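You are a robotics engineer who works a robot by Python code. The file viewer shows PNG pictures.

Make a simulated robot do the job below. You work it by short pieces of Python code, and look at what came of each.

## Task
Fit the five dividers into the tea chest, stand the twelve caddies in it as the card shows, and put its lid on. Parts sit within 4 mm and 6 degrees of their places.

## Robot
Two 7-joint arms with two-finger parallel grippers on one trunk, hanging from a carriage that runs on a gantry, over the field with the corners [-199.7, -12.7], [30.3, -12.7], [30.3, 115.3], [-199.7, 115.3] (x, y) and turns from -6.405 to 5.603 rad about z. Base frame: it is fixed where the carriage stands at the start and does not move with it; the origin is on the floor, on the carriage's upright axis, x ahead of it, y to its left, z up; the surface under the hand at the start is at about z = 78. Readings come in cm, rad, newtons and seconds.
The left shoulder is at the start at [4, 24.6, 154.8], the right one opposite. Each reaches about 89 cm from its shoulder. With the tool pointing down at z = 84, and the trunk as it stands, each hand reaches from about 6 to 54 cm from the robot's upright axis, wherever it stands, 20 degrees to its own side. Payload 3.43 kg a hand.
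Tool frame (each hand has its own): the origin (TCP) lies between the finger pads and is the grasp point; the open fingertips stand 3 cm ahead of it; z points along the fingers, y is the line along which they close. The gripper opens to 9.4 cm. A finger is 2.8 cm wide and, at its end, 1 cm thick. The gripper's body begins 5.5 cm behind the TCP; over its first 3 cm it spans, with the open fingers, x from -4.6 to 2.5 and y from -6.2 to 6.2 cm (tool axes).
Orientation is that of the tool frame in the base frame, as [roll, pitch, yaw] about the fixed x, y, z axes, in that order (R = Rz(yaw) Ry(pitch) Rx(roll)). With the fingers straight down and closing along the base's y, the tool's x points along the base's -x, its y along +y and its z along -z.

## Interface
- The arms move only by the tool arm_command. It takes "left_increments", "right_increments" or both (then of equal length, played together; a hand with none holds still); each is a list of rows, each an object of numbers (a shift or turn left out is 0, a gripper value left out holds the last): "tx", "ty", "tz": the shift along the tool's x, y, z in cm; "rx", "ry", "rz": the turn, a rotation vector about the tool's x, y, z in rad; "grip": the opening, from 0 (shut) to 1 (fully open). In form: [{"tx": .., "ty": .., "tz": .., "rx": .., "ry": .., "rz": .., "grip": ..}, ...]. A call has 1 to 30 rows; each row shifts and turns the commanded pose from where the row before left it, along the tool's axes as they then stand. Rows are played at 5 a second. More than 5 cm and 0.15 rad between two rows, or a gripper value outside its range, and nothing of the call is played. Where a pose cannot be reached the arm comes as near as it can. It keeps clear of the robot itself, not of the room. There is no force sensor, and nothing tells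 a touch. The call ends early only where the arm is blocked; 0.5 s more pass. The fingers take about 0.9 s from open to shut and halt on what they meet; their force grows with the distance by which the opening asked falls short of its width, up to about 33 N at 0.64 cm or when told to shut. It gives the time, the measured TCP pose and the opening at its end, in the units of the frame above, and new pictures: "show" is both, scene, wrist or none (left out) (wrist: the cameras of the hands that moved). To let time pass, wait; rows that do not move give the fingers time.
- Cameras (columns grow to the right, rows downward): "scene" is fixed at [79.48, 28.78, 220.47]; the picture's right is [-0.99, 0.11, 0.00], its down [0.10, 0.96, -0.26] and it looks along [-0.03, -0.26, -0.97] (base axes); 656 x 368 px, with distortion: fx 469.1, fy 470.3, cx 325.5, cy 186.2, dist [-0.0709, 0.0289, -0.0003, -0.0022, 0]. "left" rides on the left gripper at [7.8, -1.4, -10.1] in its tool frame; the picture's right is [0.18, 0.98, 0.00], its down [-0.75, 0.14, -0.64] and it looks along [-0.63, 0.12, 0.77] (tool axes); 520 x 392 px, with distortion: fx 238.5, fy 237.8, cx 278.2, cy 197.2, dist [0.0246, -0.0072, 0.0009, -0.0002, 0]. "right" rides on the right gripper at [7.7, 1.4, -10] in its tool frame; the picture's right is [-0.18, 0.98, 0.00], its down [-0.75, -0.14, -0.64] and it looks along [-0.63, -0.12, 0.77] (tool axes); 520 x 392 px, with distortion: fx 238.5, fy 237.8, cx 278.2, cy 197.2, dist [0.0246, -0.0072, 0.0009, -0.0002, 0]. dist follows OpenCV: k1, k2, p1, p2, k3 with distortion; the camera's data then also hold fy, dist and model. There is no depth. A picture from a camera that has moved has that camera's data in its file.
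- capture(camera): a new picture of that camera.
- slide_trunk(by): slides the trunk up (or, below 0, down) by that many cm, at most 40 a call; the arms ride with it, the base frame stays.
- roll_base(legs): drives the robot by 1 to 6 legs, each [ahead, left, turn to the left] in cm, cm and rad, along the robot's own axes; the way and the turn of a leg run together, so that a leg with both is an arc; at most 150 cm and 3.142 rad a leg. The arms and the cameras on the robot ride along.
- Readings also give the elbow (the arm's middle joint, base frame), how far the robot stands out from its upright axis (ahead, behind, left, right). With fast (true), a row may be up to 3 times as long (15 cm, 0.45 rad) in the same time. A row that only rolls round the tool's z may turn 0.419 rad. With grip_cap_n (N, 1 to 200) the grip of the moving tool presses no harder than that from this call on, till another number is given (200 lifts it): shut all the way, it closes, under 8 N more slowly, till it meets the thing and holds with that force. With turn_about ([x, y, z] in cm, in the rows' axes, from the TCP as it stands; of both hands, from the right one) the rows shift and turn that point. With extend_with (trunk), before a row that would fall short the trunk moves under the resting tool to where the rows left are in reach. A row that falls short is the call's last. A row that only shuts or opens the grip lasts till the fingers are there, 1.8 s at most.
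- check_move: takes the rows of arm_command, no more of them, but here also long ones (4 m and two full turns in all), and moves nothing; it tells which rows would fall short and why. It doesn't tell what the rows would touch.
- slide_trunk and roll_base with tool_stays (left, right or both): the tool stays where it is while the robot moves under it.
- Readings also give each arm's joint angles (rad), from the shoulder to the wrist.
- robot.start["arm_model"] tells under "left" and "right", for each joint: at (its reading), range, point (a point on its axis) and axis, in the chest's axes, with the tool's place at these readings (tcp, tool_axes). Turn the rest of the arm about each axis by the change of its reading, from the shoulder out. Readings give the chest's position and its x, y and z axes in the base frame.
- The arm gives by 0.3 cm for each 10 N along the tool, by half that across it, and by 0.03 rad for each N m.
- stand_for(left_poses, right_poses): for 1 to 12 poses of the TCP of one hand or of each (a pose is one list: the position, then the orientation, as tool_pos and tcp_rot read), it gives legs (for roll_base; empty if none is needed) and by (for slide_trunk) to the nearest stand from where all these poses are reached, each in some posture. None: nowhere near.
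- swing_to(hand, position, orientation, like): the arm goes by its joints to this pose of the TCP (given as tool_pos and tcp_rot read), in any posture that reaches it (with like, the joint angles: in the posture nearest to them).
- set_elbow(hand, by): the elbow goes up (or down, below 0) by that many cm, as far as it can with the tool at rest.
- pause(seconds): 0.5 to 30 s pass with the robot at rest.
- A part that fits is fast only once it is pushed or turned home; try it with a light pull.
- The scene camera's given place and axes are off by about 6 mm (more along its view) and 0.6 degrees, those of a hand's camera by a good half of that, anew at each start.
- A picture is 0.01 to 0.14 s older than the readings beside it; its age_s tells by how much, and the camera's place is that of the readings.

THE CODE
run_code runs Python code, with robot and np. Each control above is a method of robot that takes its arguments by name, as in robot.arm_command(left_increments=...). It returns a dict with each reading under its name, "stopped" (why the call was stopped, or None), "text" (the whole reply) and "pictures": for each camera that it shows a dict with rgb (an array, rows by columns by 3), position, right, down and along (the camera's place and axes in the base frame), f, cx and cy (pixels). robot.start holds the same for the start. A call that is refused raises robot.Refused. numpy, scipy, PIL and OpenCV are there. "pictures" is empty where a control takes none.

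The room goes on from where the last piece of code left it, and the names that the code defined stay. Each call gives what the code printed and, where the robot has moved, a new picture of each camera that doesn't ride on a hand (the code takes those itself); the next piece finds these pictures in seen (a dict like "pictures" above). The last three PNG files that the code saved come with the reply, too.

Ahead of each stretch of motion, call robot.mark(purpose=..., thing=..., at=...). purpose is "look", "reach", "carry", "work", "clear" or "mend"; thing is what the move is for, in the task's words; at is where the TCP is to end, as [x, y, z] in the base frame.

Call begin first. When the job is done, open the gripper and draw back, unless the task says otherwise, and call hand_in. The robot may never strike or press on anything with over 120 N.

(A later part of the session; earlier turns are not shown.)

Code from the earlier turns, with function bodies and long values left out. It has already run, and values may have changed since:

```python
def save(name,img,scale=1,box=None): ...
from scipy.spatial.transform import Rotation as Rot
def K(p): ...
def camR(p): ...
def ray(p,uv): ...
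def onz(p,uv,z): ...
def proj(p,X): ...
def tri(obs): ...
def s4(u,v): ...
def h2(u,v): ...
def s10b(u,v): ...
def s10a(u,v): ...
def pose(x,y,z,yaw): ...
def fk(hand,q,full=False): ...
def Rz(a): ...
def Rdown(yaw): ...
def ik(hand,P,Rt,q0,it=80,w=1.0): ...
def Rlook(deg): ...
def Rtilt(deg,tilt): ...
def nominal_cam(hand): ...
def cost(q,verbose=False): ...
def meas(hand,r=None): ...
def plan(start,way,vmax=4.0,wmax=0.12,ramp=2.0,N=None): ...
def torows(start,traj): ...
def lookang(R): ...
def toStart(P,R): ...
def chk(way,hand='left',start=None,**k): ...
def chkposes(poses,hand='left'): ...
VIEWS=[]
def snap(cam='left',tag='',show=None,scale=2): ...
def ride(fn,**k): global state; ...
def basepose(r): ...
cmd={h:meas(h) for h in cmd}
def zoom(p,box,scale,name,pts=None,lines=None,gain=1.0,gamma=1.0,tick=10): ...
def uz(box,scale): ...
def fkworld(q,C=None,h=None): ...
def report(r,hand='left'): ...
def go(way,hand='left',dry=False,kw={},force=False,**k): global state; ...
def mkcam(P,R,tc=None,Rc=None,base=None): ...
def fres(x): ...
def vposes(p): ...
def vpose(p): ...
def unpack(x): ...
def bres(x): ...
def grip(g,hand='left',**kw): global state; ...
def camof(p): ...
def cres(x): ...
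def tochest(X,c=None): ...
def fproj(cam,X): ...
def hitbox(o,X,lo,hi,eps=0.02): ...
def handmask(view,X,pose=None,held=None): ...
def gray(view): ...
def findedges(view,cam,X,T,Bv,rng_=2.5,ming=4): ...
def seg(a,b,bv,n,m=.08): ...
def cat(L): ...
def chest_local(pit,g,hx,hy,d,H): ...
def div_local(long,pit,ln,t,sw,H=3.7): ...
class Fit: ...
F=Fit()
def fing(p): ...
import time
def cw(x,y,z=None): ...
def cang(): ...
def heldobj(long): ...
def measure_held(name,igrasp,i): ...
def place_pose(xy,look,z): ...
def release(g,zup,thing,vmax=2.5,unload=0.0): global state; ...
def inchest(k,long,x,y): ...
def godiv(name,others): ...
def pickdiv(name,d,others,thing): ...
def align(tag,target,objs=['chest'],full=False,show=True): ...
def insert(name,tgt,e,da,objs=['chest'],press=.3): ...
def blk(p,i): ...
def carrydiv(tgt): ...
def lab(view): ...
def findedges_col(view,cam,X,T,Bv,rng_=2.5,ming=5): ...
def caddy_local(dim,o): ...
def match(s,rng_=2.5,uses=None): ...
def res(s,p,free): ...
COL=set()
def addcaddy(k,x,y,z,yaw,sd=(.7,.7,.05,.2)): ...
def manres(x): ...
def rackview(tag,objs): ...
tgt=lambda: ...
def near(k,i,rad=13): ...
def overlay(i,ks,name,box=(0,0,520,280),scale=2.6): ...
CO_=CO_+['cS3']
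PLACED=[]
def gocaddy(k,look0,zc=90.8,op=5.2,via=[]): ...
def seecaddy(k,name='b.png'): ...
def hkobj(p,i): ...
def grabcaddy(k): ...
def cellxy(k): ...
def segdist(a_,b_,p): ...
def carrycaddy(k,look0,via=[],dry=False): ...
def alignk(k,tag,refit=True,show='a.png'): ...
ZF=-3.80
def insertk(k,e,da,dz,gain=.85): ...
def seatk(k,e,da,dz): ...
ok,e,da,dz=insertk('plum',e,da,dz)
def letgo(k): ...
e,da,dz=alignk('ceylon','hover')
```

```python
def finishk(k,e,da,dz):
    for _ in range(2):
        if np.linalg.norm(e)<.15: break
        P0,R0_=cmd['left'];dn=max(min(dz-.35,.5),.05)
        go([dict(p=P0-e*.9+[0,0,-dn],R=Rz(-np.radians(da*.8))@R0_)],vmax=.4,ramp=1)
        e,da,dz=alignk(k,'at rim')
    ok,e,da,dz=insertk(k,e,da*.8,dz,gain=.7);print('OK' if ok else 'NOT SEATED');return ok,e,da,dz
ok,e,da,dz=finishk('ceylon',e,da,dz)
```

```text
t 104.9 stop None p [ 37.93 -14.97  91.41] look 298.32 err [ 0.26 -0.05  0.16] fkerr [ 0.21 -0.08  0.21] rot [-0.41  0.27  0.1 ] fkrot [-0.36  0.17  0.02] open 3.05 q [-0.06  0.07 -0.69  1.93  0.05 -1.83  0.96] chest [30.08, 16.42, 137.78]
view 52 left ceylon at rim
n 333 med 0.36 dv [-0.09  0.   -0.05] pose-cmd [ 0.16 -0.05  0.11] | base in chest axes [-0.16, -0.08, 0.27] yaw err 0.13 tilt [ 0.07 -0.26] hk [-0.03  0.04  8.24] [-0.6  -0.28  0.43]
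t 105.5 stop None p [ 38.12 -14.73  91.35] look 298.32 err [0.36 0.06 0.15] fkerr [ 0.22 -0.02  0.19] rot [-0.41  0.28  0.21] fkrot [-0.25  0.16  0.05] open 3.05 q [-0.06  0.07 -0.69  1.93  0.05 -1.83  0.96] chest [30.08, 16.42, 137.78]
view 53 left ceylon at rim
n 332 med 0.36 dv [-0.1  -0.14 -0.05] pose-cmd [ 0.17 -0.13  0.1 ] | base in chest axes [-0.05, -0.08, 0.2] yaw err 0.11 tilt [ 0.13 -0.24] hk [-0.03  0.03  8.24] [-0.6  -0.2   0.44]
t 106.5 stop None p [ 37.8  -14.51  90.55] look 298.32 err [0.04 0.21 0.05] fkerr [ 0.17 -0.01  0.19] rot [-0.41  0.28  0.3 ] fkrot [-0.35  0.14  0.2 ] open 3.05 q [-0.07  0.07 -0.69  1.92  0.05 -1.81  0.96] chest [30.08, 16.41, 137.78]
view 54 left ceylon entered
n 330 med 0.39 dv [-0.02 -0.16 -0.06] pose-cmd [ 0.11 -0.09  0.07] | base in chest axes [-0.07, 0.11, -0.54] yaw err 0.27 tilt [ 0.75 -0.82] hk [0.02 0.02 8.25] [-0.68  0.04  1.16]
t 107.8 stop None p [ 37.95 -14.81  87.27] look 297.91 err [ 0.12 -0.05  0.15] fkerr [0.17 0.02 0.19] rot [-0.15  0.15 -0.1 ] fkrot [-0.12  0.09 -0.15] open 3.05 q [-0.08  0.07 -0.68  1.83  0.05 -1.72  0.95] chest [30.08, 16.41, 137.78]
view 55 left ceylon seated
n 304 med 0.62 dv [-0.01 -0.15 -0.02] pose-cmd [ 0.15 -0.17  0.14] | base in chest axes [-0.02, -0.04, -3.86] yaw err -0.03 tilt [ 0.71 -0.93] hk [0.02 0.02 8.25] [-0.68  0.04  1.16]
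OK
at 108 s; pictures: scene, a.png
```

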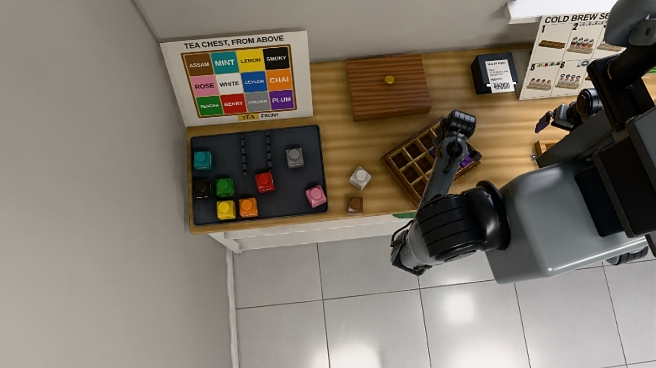

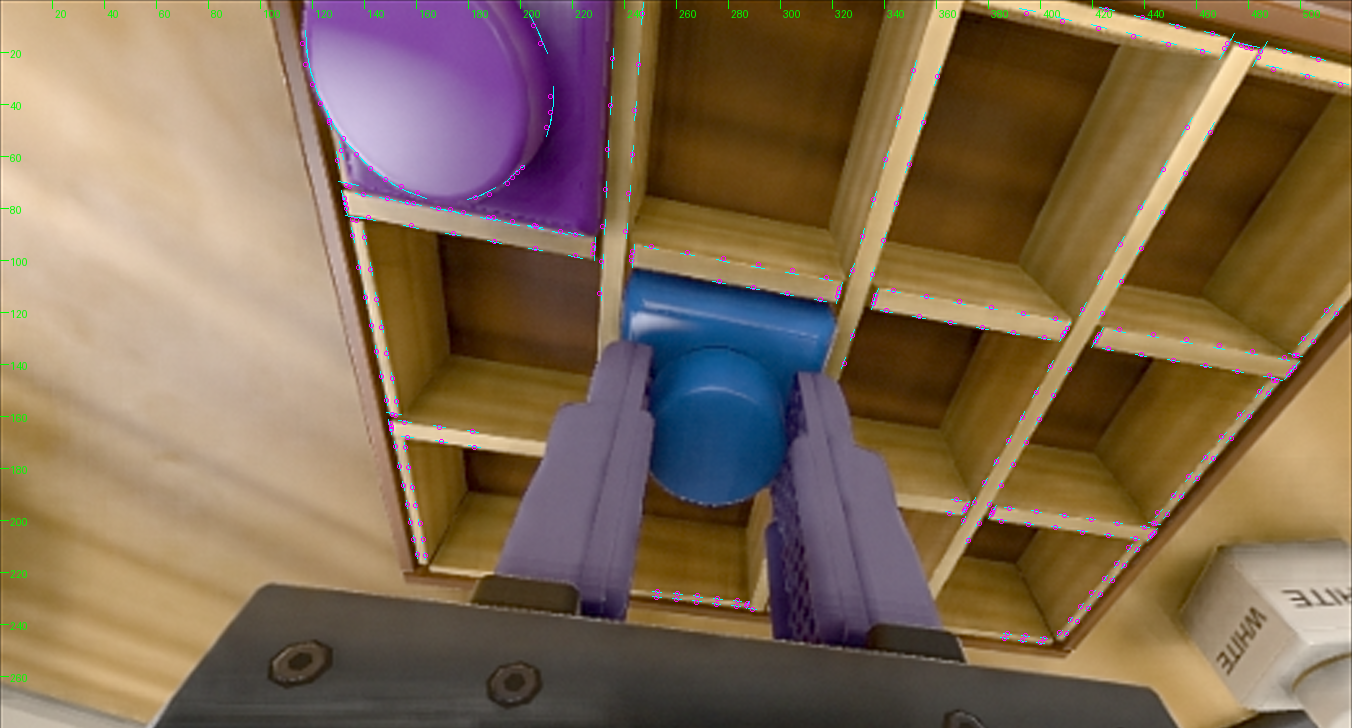

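```python
def captop(h): return h[:3]+Rot.from_rotvec([h[4],h[5],0]).as_matrix()@np.array([0,0,-6.7])
def slip():
    h0=F.p['hk'].copy();i=len(VIEWS)-1;F.solve(['hk'],uses=[(i,['hk']+['-'+o for o in CO_+PLACED])],verbose=False,rngs=(5,2));d=captop(F.p['hk'])-captop(h0);F.p['hk']=h0;print('cap shift',d);return np.abs(d).max()
def insertk(k,e,da,dz,gain=.85):
    P0,R0_=cmd['left'];P1=P0-e*gain;R1=Rz(-np.radians(da))@R0_
    z1=P0[2]-dz-.55
    go([dict(p=P1+[0,0,-min(.25,max(dz-.25,.02))],R=R1,r=.1,v=.3),dict(p=np.r_[P1[:2],z1])],vmax=.55,ramp=1)
    e,da,dz=alignk(k,'entered',refit=False)
    if slip()>.15 or dz>-.3: print('STOP');return False,e,da,dz
    return seatk(k,e,da,dz)
def finishk(k,e,da,dz):
    if np.linalg.norm(e)>.17:
        P0,R0_=cmd['left'];dn=max(min(dz-.35,.5),.05)
        go([dict(p=P0-e*.75+[0,0,-dn],R=Rz(-np.radians(da*.6))@R0_)],vmax=.4,ramp=1)
        e,da,dz=alignk(k,'at rim',refit=False)
    ok,e,da,dz=insertk(k,e,da*.6,dz,gain=.75);print('OK' if ok else 'NOT SEATED');return ok,e,da,dz
KB=np.array([0.12,-.1,0])
letgo('ceylon')
i=gocaddy('white',40)
grabcaddy('white')
carrycaddy('white',29)
e,da,dz=alignk('white','hover')
```

```text
t 109.9 stop None p [ 38.09 -14.72  90.42] look 297.91 err [0.26 0.04 0.02] fkerr [0.3  0.   0.13] rot [-0.15  0.15 -0.1 ] fkrot [-0.14  0.08  0.02] open 4.39 q [-0.07  0.07 -0.69  1.91  0.06 -1.81  0.95] chest [30.08, 16.41, 137.78]
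view 56 left ceylon placed
PLACED ceylon in chest axes [-0.03 -0.06 -3.75] yaw -0.6 dv [ 0.02 -0.2   0.03]
t 114.2 stop None p [ 63.63 -10.13  88.79] look 44.38 err [ 0.08 -0.13 -0.04] fkerr [ 0.15 -0.12  0.09] rot [-0.14  0.19 -0.14] fkrot [-0.2   0.14 -0.13] open 5.17 q [-0.3   0.17 -0.12  2.05  0.67 -1.77  1.67] chest [30.08, 16.42, 137.83]
view 57 left above white
white [63.52 -9.99 78.12] yaw 45.0 moved [-0.03  0.02  0.1 ] 0.4 n 80 med 0.44
t 115.3 stop None p [63.63 -9.9  86.35] look 44.84 err [0.19 0.04 0.02] fkerr [0.2  0.02 0.08] rot [-0.02  0.23 -0.11] fkrot [-0.11  0.2  -0.2 ] open 5.17 q [-0.3   0.11 -0.09  1.98  0.68 -1.7   1.62] chest [30.07, 16.41, 137.83]
t 116.3 stop None p [63.65 -9.88 86.35] look 44.84 err [0.21 0.06 0.02] fkerr [0.18 0.12 0.02] rot [-0.1   0.15 -0.11] fkrot [ 0.    0.22 -0.2 ] open 3.07 q [-0.31  0.11 -0.09  1.98  0.68 -1.7   1.62] chest [30.08, 16.41, 137.83]
view 58 left white gripped
in hand [ 0.14 -0.01  8.25] yaw/tilts deg [-0.49 -0.08 -0.01] n 52 med 0.45
dmin 5.6 zc 95.0
t 119.1 stop None p [ 43.   -12.16  91.75] look 28.34 err [ 0.24 -0.09 -0.05] fkerr [ 0.23 -0.16  0.11] rot [ 0.21 -0.08  0.06] fkrot [ 0.07 -0.01  0.16] open 3.07 q [-0.07  0.24 -0.76  2.05  0.45 -1.86  2.24] chest [30.08, 16.41, 137.83]
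view 59 left white hover
n 236 med 0.69 dv [-0.06 -0.04  0.01] pose-cmd [ 0.19 -0.19  0.  ] | base in chest axes [0.05, -0.04, 0.68] yaw err 0.24 tilt [ 0.24 -0.49] hk [ 0.15 -0.    8.26] [-0.56 -0.04  0.26]
at 119 s; pictures: scene, b.png, c.png, a.png
```

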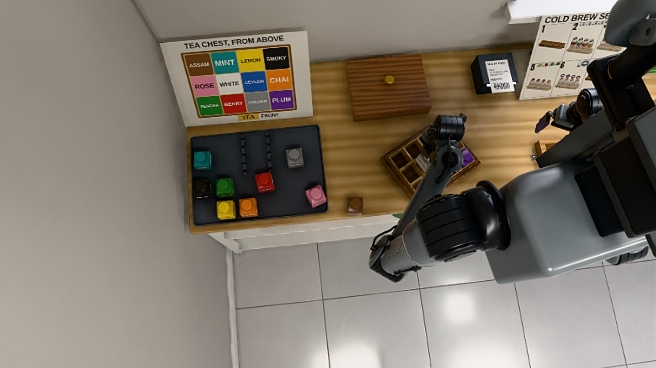

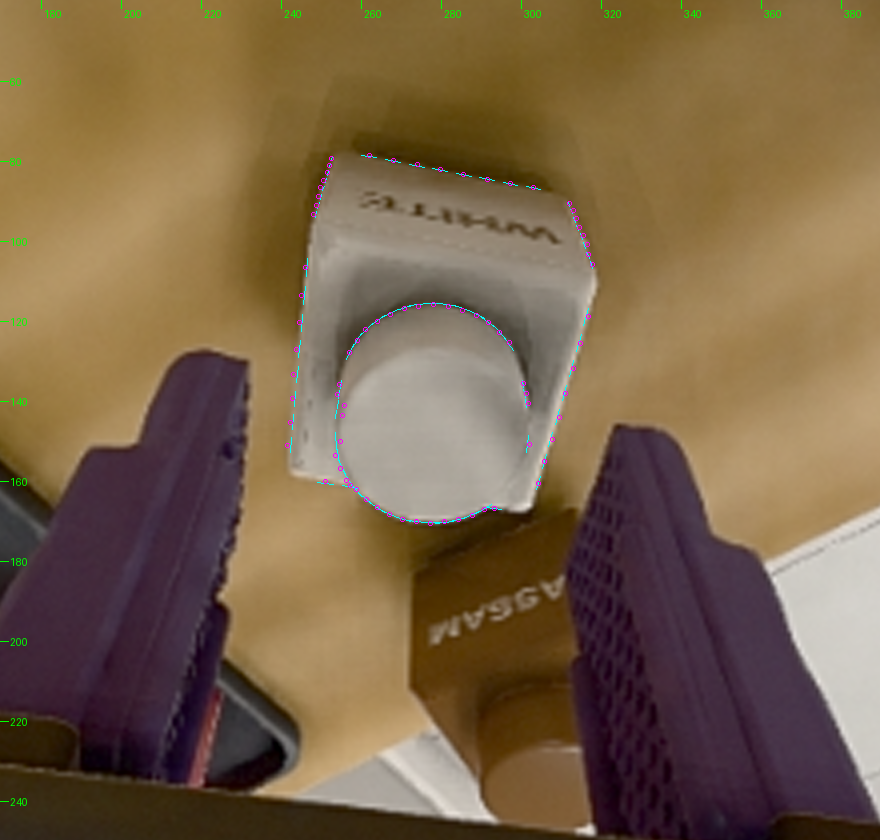

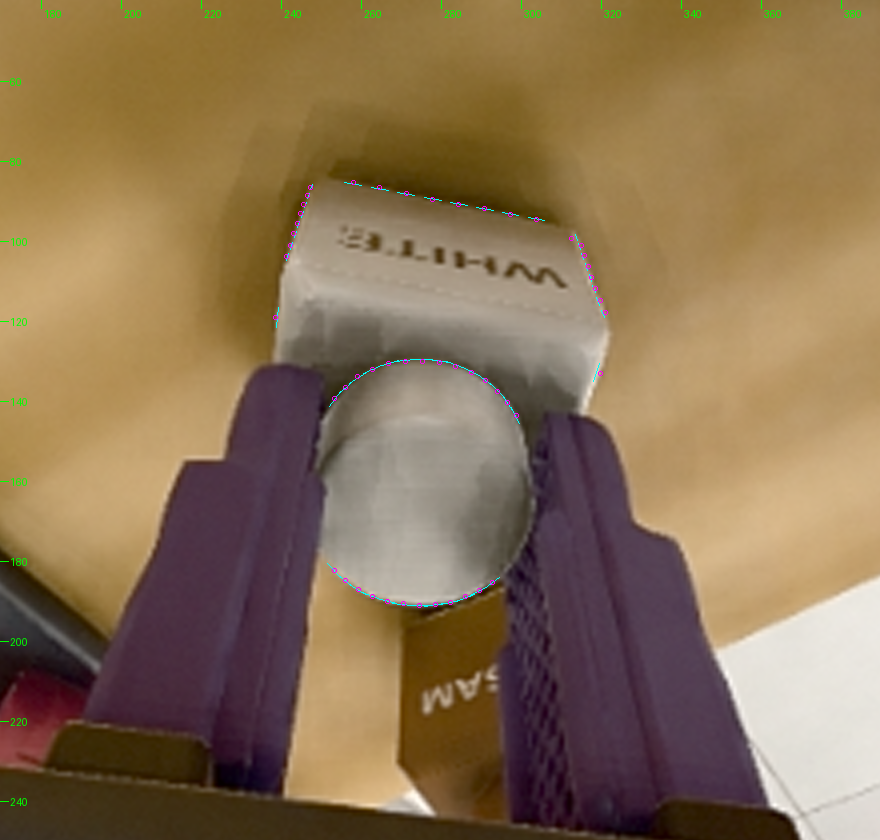

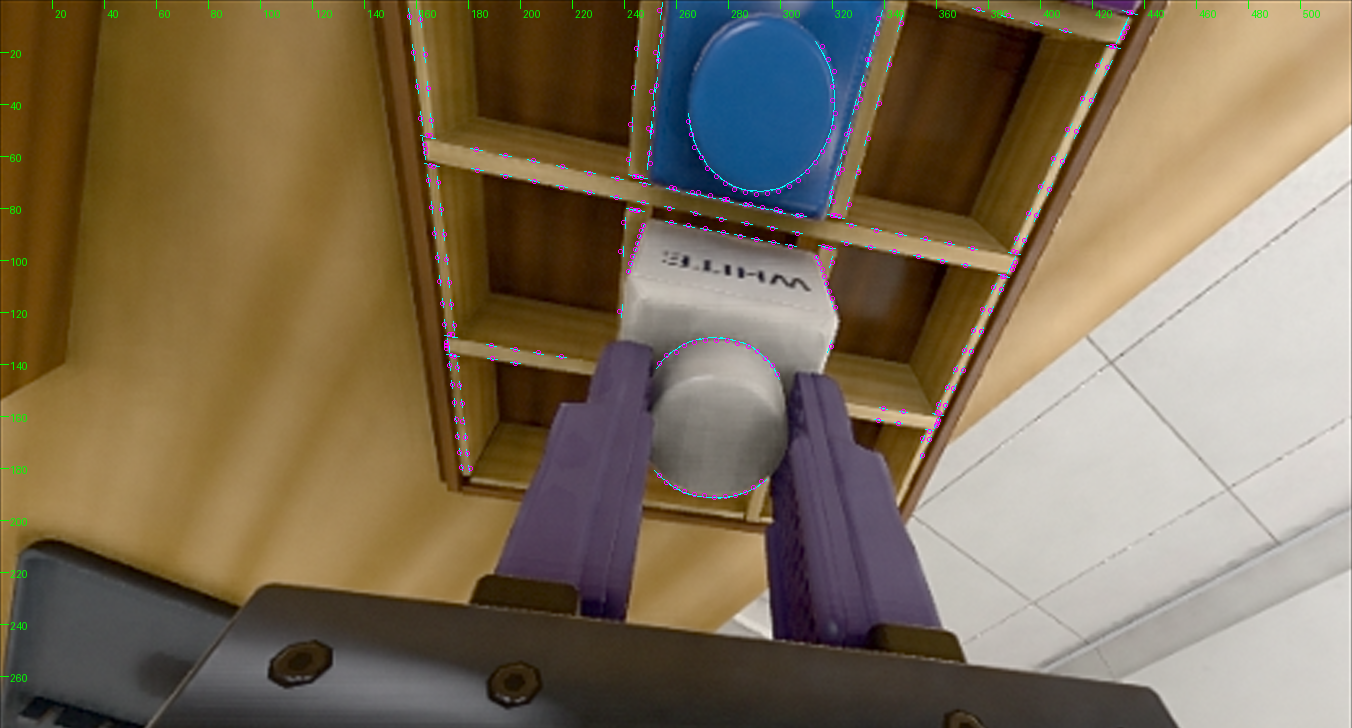

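```python
ok,e,da,dz=finishk('white',e,da,dz)
if ok:
    letgo('white')
    i=gocaddy('assam',0)
```

```text
t 120.3 stop None p [ 42.78 -12.02  90.56] look 28.34 err [ 0.07  0.04 -0.01] fkerr [ 0.14  0.03 -0.02] rot [ 0.27 -0.18  0.2 ] fkrot [ 0.16 -0.06  0.18] open 3.07 q [-0.09  0.24 -0.76  2.02  0.46 -1.82  2.23] chest [30.08, 16.42, 137.83]
view 60 left white entered
n 242 med 0.7 dv [ 0.   -0.13  0.06] pose-cmd [ 0.14 -0.05 -0.01] | base in chest axes [0.04, 0.13, -0.56] yaw err 0.31 tilt [ 0.12 -0.44] hk [ 0.15 -0.    8.26] [-0.56 -0.04  0.26]
cap shift [-0.02  0.01  0.02]
t 121.6 stop None p [ 43.01 -12.05  87.28] look 28.34 err [0.29 0.09 0.07] fkerr [ 0.23 -0.07  0.16] rot [ 0.21 -0.08  0.2 ] fkrot [ 0.09 -0.06  0.16] open 3.07 q [-0.12  0.21 -0.73  1.94  0.46 -1.73  2.19] chest [30.08, 16.42, 137.83]
view 61 left white seated
n 234 med 0.73 dv [-0.08 -0.11  0.05] pose-cmd [ 0.17 -0.11  0.16] | base in chest axes [-0.01, -0.02, -3.75] yaw err 0.16 tilt [ 0.29 -0.29] hk [ 0.15 -0.    8.26] [-0.56 -0.04  0.26]
OK
t 123.7 stop None p [ 42.85 -12.26  90.45] look 28.34 err [ 0.13 -0.12  0.05] fkerr [ 0.12 -0.16  0.03] rot [ 0.06 -0.03  0.2 ] fkrot [0.07 0.01 0.18] open 4.36 q [-0.08  0.23 -0.76  2.01  0.46 -1.82  2.22] chest [30.08, 16.41, 137.83]
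view 62 left white placed
PLACED white in chest axes [-0.04 -0.09 -3.72] yaw -0.4 dv [ 0.02 -0.12 -0.03]
t 126.0 stop None p [66.61 -1.51 88.74] look 351.77 err [ 0.26 -0.02 -0.09] fkerr [ 0.24 -0.04  0.05] rot [ 0.07  0.28 -0.12] fkrot [-0.07  0.2  -0.15] open 5.16 q [-0.53 -0.04  0.17  2.21  0.45 -1.69  0.64] chest [30.09, 16.42, 137.79]
view 63 left above assam
assam [66.31 -1.45 78.02] yaw -7.5 moved [-0.04  0.04  0.  ] 0.6 n 74 med 0.36
at 126 s; pictures: scene, a.png, d.png, b.png
```

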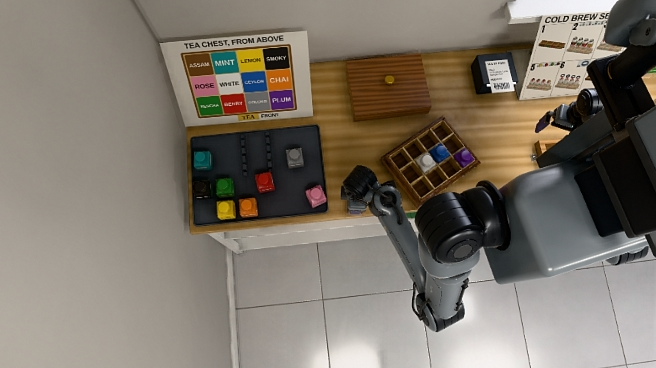

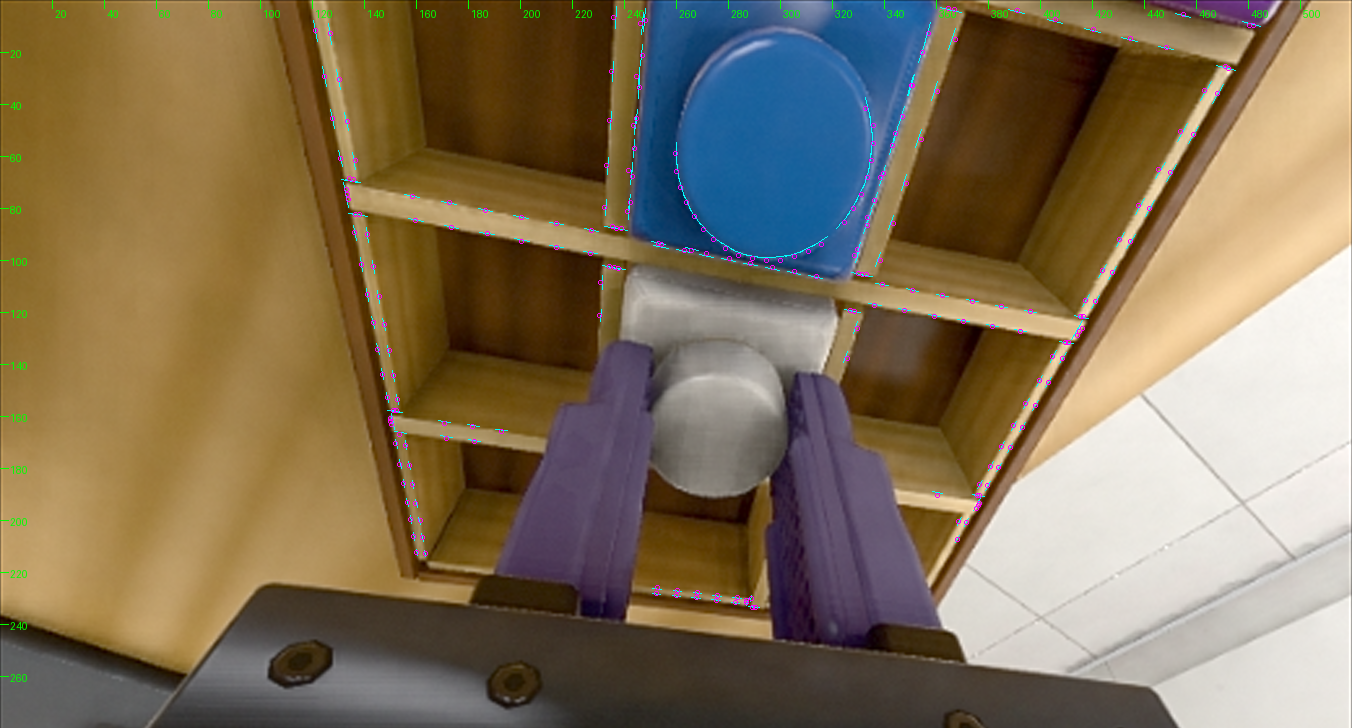

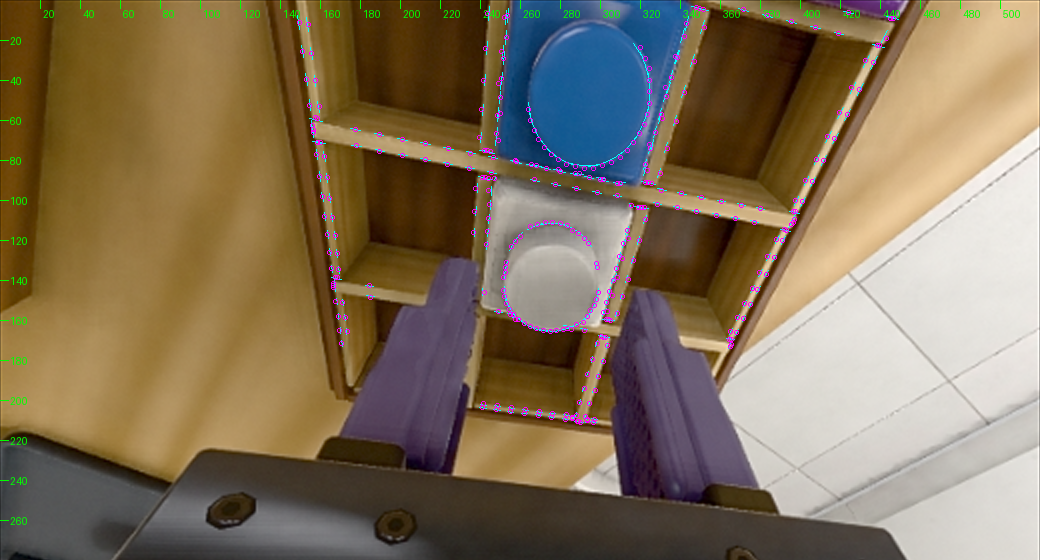

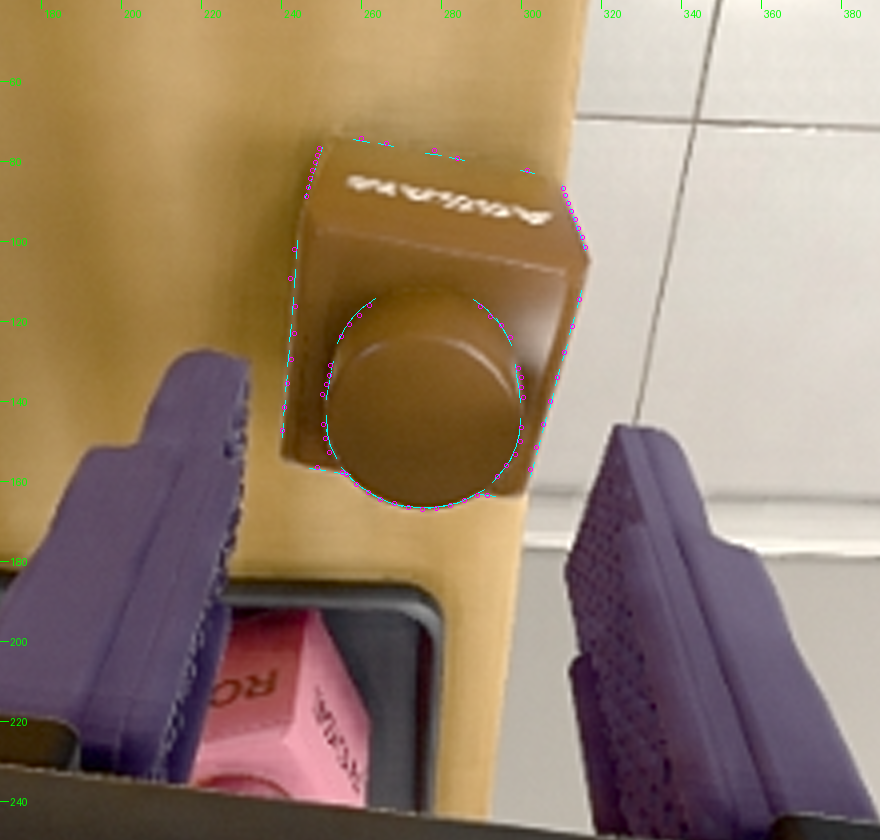

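```python
def refine(uses,extra=[]):
    objs=sorted({o for _,os_ in uses for o in os_ if o[0]!='-'})
    for o in objs:
        if o in CO_[1:]: F.prior[o]=(F.p[o].copy(),np.array([.06,.06,.05,.004]))
    F.solve(objs+extra+['v%d'%i for i,_ in uses],uses=uses,rngs=(2.5,1.5),verbose=False)
    print('med',np.median(np.abs(F.res(F.p,[]))).round(2),{o:np.round(F.p[o],3).tolist() for o in objs+extra if o not in COL})
    for o in objs:
        if o in PLACED: print(' ',o,Rz(F.p['chest'][3]).T@(F.p[o][:3]-cw(*cellxy(o))),'%.1f'%np.degrees(F.p[o][3]-F.p['chest'][3]),end=';')
    print()
t0=time.time()
refine([(56,CO_+['plum','ceylon']),(59,CO_+['plum','ceylon']),(61,CO_+['plum','ceylon']),(62,CO_+PLACED),(48,CO_+['plum'])],['cdim']);print(time.time()-t0)
i=seecaddy('assam')
grabcaddy('assam')
KB=np.array([0.17,-.05,0]);carrycaddy('assam',-61)
e,da,dz=alignk('assam','hover')
```

```text
med 0.36 {'cL1': [-0.001, 2.764, 0.14, -0.0], 'cL2': [0.009, -2.791, 0.088, 0.0], 'cS1': [-5.485, -0.029, 0.176, -0.004], 'cS2': [-0.033, 0.011, 0.117, -0.001], 'cS3': [5.446, -0.016, 0.136, 0.001], 'chest': [40.398, -13.459, 82.814, 0.501], 'cdim': [0.693, 10.77, 8.013, 0.24]}
  ceylon [-0.03 -0.03 -3.68] -0.7;  plum [ 0.11  0.05 -3.76] -0.4;  white [-0.03 -0.07 -3.67] -0.4;
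35.234787702560425
view 64 left above assam
assam [66.31 -1.45 78.02] yaw -7.4 moved [ 0.  0. -0.] 0.0 n 72 med 0.37
t 127.3 stop None p [66.3  -1.48 86.27] look 352.35 err [ 0.14 -0.03  0.04] fkerr [0.17 0.02 0.11] rot [-0.02  0.12 -0.21] fkrot [ 0.03  0.18 -0.33] open 5.16 q [-0.52 -0.09  0.18  2.14  0.45 -1.62  0.61] chest [30.08, 16.42, 137.79]
t 128.4 stop None p [66.3  -1.48 86.27] look 352.35 err [ 0.14 -0.03  0.04] fkerr [0.18 0.03 0.11] rot [-0.02  0.12 -0.21] fkrot [ 0.02  0.18 -0.21] open 3.09 q [-0.52 -0.09  0.18  2.14  0.45 -1.62  0.61] chest [30.08, 16.41, 137.79]
view 65 left assam gripped
in hand [ 0.05 -0.04  8.23] yaw/tilts deg [-0.63  0.36 -0.25] n 47 med 0.21
dmin 7.7 zc 92.8
t 131.4 stop None p [ 50.31 -14.16  91.88] look 297.97 err [0.16 0.16 0.16] fkerr [0.03 0.07 0.14] rot [ 0.22 -0.05 -0.11] fkrot [ 0.13 -0.14 -0.11] open 3.09 q [-0.19  0.11 -0.36  2.06  0.1  -1.85  0.6 ] chest [30.08, 16.43, 137.79]
view 66 left assam hover
n 238 med 0.56 dv [-0.02 -0.07 -0.03] pose-cmd [0.07 0.04 0.06] | base in chest axes [0.06, 0.18, 0.72] yaw err -0.19 tilt [-0.25 -0.67] hk [0.06 0.03 8.25] [-0.54 -0.29  0.12]
at 131 s; pictures: scene, b.png, c.png, a.png
```

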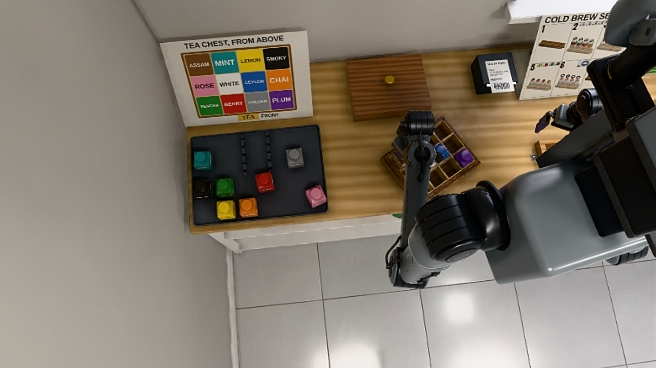

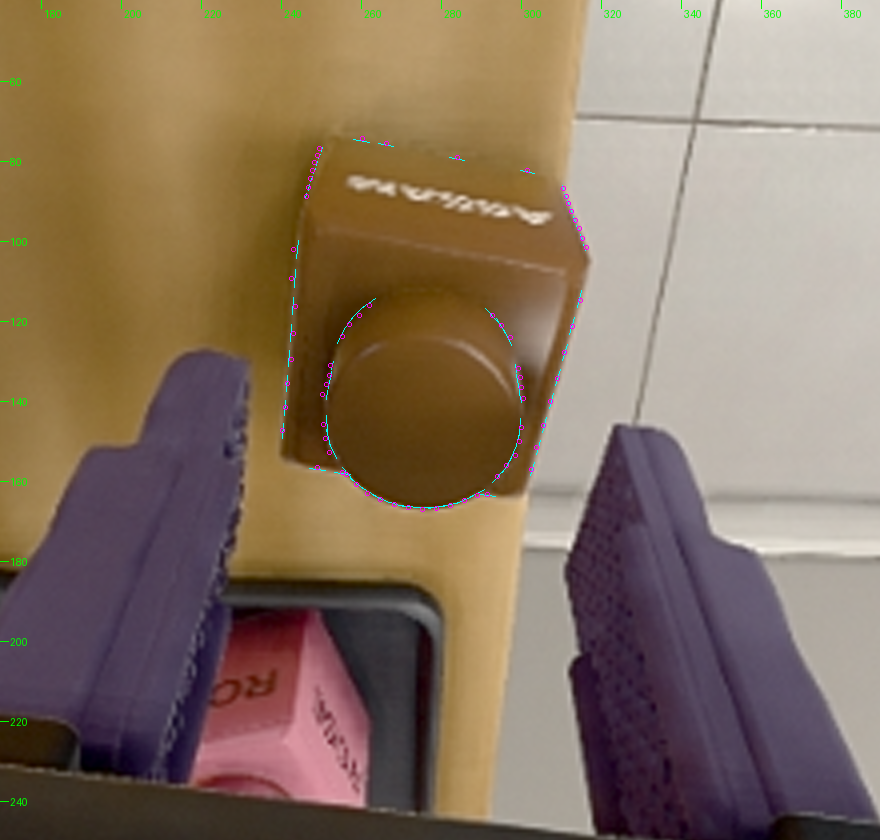

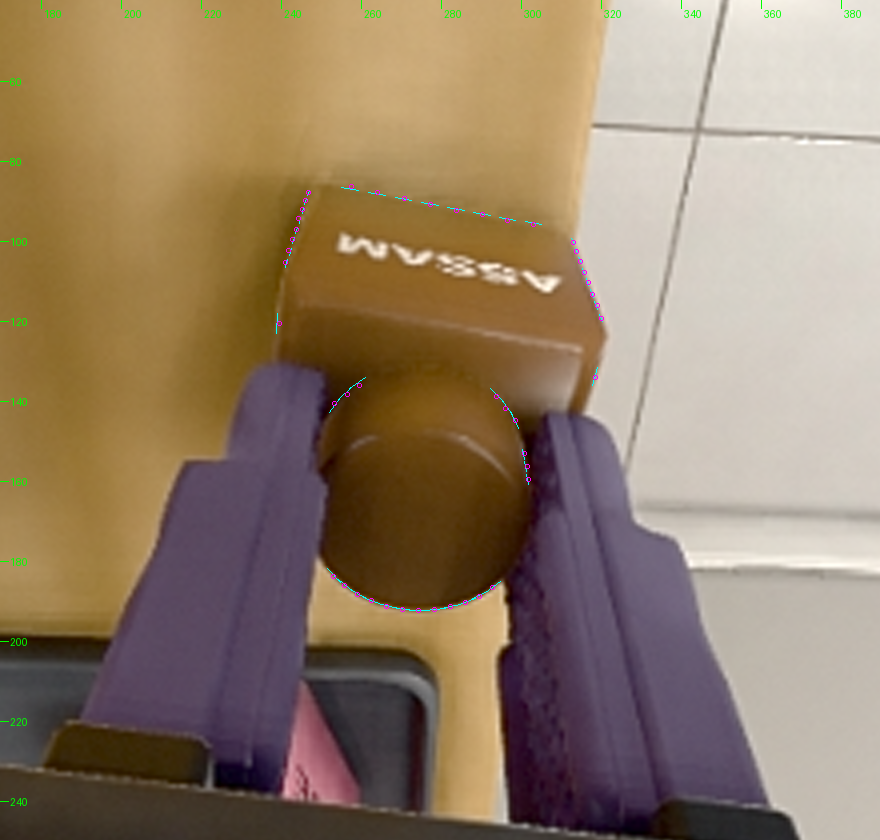

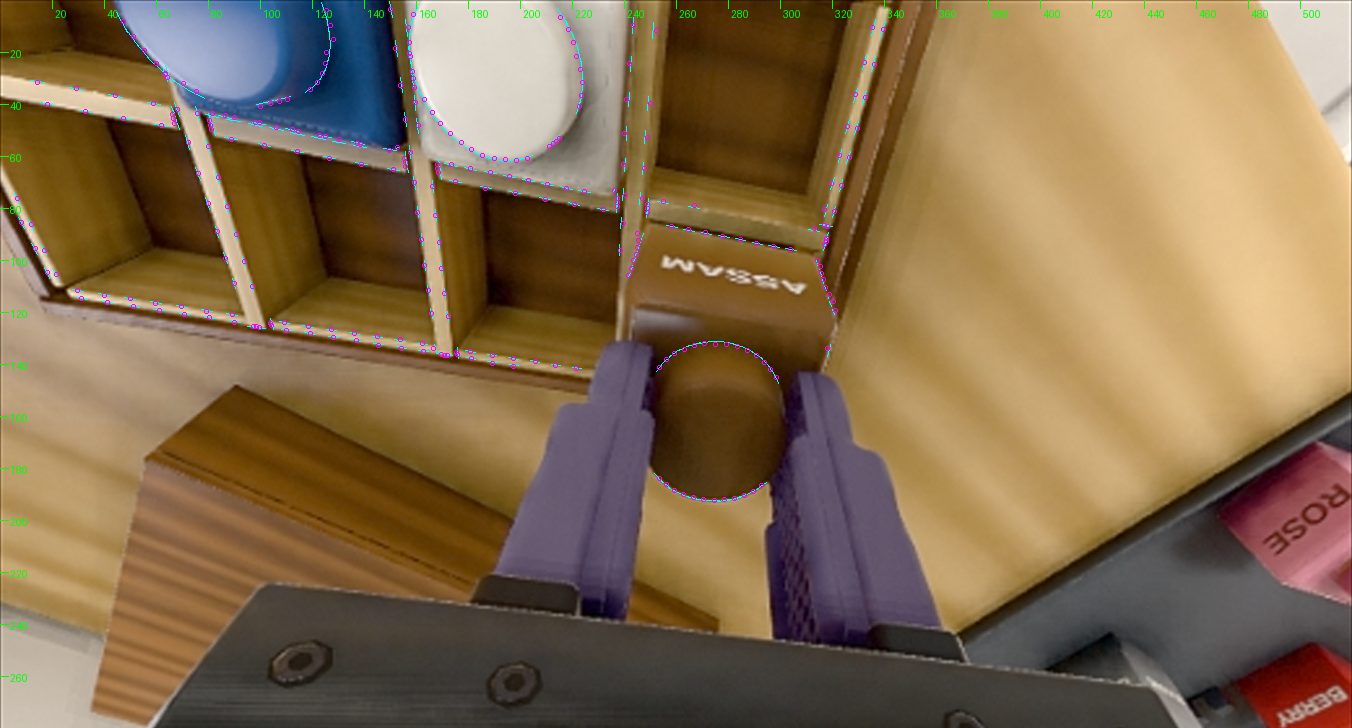

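```python
ZF=-3.73
ok,e,da,dz=finishk('assam',e,da,dz)
if ok:
    letgo('assam')
    i=gocaddy('rose',15)
```

```text
t 132.0 stop None p [ 50.38 -14.53  91.41] look 297.97 err [ 0.2  -0.07  0.06] fkerr [ 0.12 -0.05  0.17] rot [ 0.17 -0.21 -0.22] fkrot [ 0.08 -0.12 -0.07] open 3.09 q [-0.19  0.1  -0.36  2.05  0.1  -1.84  0.59] chest [30.07, 16.41, 137.79]
view 67 left assam at rim
n 240 med 0.57 dv [-0.03  0.02  0.04] pose-cmd [0.12 0.01 0.11] | base in chest axes [0.04, 0.02, 0.4] yaw err -0.06 tilt [-0.17 -0.78] hk [0.06 0.03 8.25] [-0.54 -0.29  0.12]
t 132.9 stop None p [ 50.29 -14.5   90.28] look 297.97 err [ 0.13 -0.01 -0.12] fkerr [0.1  0.04 0.05] rot [ 0.17 -0.21 -0.26] fkrot [ 0.11 -0.15 -0.07] open 3.09 q [-0.2   0.1  -0.36  2.02  0.1  -1.81  0.59] chest [30.07, 16.42, 137.79]
view 68 left assam entered
n 224 med 0.57 dv [-0.08 -0.03  0.11] pose-cmd [0.04 0.02 0.04] | base in chest axes [-0.04, 0.03, -0.62] yaw err -0.03 tilt [-0.27 -0.71] hk [0.06 0.03 8.25] [-0.54 -0.29  0.12]
cap shift [-0.02  0.02  0.01]
t 134.3 stop None p [ 50.37 -14.39  87.3 ] look 297.97 err [0.18 0.11 0.13] fkerr [0.14 0.04 0.19] rot [ 0.17 -0.21 -0.26] fkrot [ 0.12 -0.09 -0.15] open 3.09 q [-0.21  0.1  -0.35  1.95  0.1  -1.72  0.58] chest [30.08, 16.41, 137.79]
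view 69 left assam seated
n 196 med 0.61 dv [-0.01 -0.03 -0.02] pose-cmd [0.16 0.05 0.11] | base in chest axes [0.1, -0.02, -3.78] yaw err -0.08 tilt [-0.25 -0.78] hk [0.06 0.03 8.25] [-0.54 -0.29  0.12]
OK
t 136.3 stop None p [ 50.4  -14.54  90.51] look 297.97 err [ 0.21 -0.04  0.11] fkerr [0.13 0.04 0.16] rot [ 0.07 -0.13 -0.26] fkrot [ 0.17 -0.12 -0.2 ] open 4.36 q [-0.19  0.1  -0.36  2.02  0.1  -1.81  0.59] chest [30.08, 16.41, 137.79]
view 70 left assam placed
PLACED assam in chest axes [-0.02  0.03 -3.5 ] yaw -1.5 dv [-0.03 -0.06 -0.1 ]
t 139.7 stop None p [78.26 -5.42 89.57] look 18.20 err [ 0.33 -0.12  0.27] fkerr [ 0.21 -0.07  0.25] rot [0.05 0.14 0.2 ] fkrot [0.01 0.12 0.08] open 5.15 q [-0.23  0.03  0.41  1.97  0.55 -1.8   0.78] chest [30.08, 16.4, 137.79]
view 71 left above rose
rose [77.88 -5.6  78.63] yaw 19.1 moved [-0.05 -0.3   0.14] 1.1 n 87 med 0.48
at 140 s; pictures: scene, a.png, d.png, b.png
```

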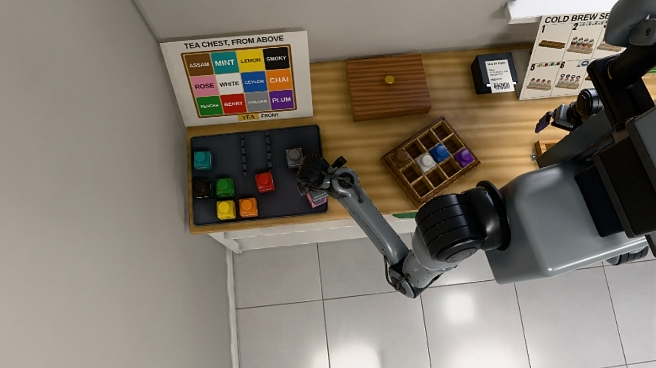

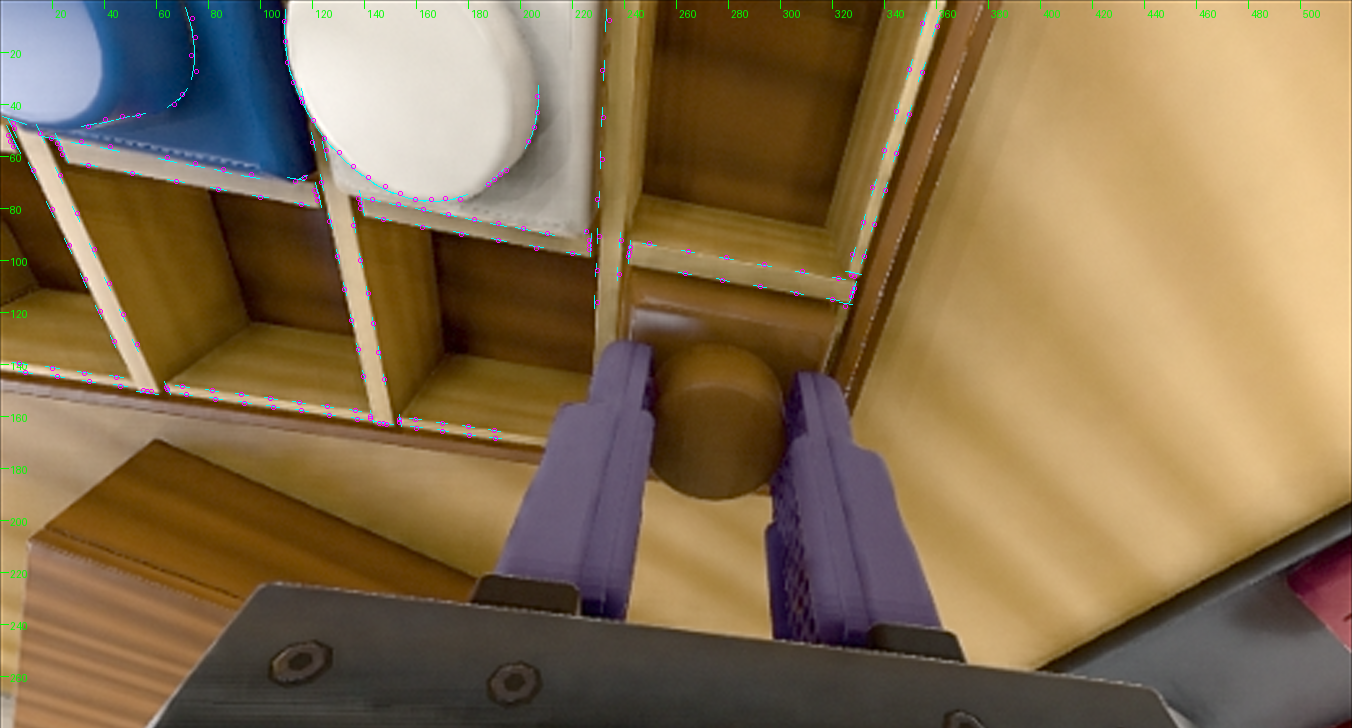

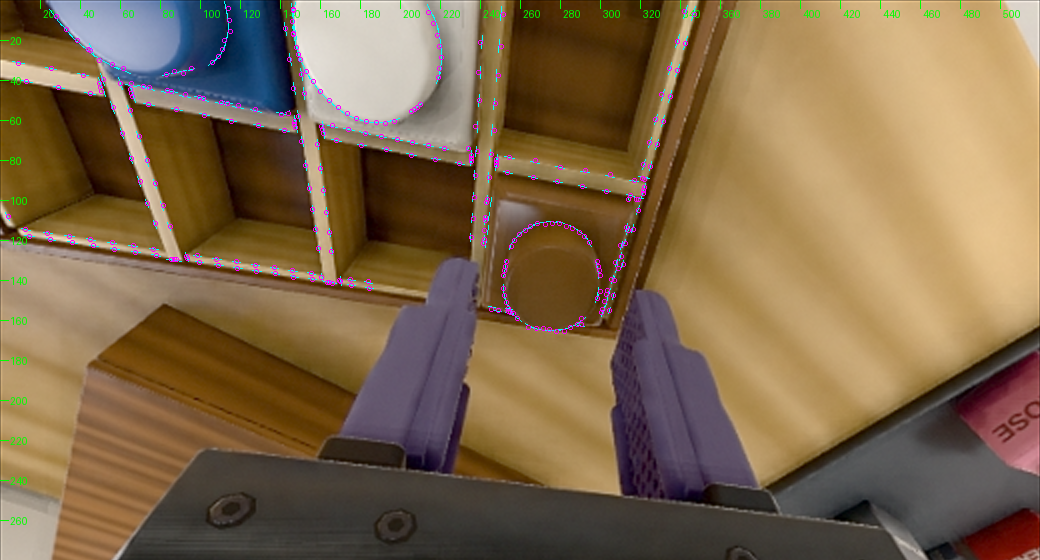

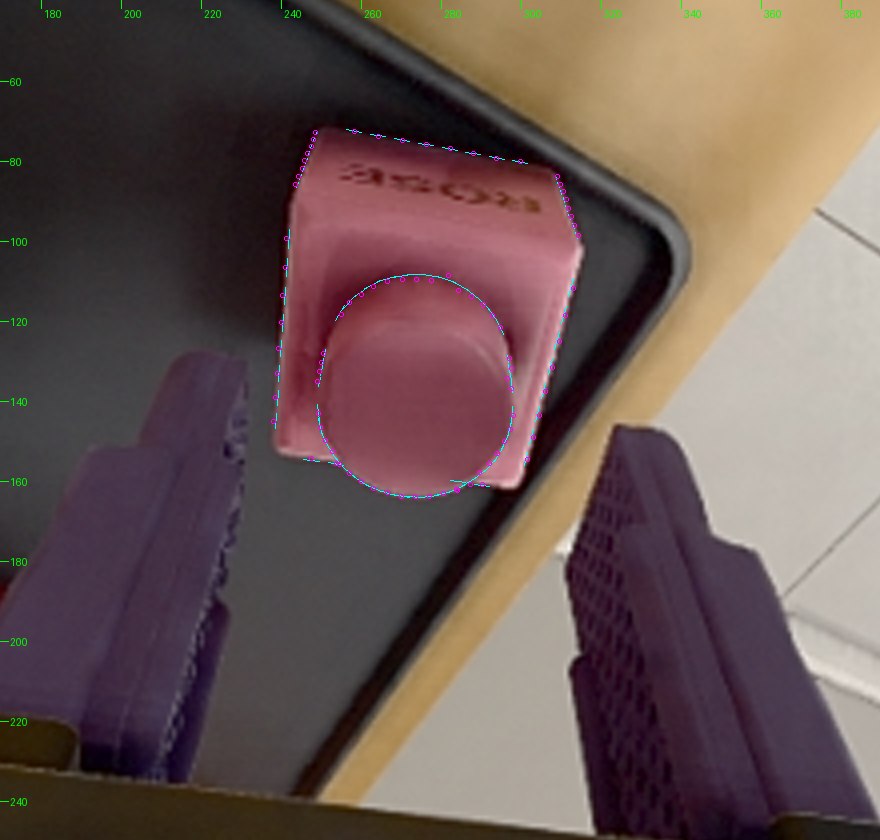

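```python
F.p['assam'][2]=F.p['chest'][2]-3.72
def letgo(k):
    release(4.4,90.4,k+' caddy',unload=.08)
    c=cw(*cellxy(k));F.p[k]=np.r_[c[:2],F.p['chest'][2]-3.72,F.p['chest'][3]];F.prior[k]=(F.p[k].copy(),np.array([.12,.12,.03,.02]))
    v=snap('left',k+' placed');i=len(VIEWS)-1;F.pose(F.p,i)
    F.solve(['v%d'%i],uses=[(i,CO_+PLACED+['-'+k])],verbose=False,rngs=(4,2.5,1.5));M1=F.M
    F.solve([k],uses=[(i,[k]+['-'+o for o in CO_+PLACED])],verbose=False,rngs=(3,2));F.M+=M1;PLACED.append(k)
    e=Rz(F.p['chest'][3]).T@(F.p[k][:3]-c);print('PLACED',k,'in chest axes',e,'yaw %.1f'%np.degrees(F.p[k][3]-F.p['chest'][3]),'dv',F.p['v%d'%i][:3]);F.show(i,'d.png',(0,0,520,280),2.0)
F.prior['assam']=(F.p['assam'].copy(),np.array([.12,.12,.02,.02]));F.solve(['assam'],uses=[(70,['assam']+['-'+o for o in CO_])],verbose=False);print(F.p['assam'])
F.p['rose'][2]=78.52
grabcaddy('rose')
KB=np.array([0.12,0,0]);carrycaddy('rose',-61)
e,da,dz=alignk('rose','hover')
```

```text
[ 50.29 -14.42  79.1    0.45]
t 140.8 stop None p [77.86 -5.64 86.89] look 18.83 err [ 0.15 -0.06  0.16] fkerr [ 0.17 -0.07  0.25] rot [ 0.01  0.25 -0.25] fkrot [-0.04  0.21 -0.18] open 5.15 q [-0.22 -0.01  0.42  1.9   0.56 -1.73  0.76] chest [30.07, 16.41, 137.79]
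t 142.1 stop None p [77.88 -5.64 86.91] look 19.17 err [ 0.17 -0.06  0.18] fkerr [ 0.11 -0.11  0.24] rot [-0.09  0.15  0.09] fkrot [-0.07  0.25  0.1 ] open 3.07 q [-0.22 -0.01  0.42  1.9   0.56 -1.73  0.76] chest [30.08, 16.41, 137.79]
view 72 left rose gripped
in hand [ 0.06 -0.01  8.31] yaw/tilts deg [-0.76 -0.1  -0.19] n 55 med 0.4
dmin 5.2 zc 95.1
t 146.2 stop None p [47.59 -9.71 91.99] look 297.97 err [ 0.06 -0.14  0.19] fkerr [ 0.03 -0.11  0.2 ] rot [-0.09  0.05  0.02] fkrot [-0.02  0.03  0.02] open 3.07 q [-0.29  0.17 -0.46  2.17  0.07 -1.83  0.73] chest [30.08, 16.42, 137.79]
view 73 left rose hover
n 371 med 0.5 dv [-0.1  -0.04  0.08] pose-cmd [-0.08 -0.12  0.21] | base in chest axes [-0.22, 0.0, 0.82] yaw err -0.18 tilt [ 0.22 -0.48] hk [ 0.06 -0.01  8.38] [-0.71  0.06  0.36]
at 146 s; pictures: scene, c.png, a.png
```

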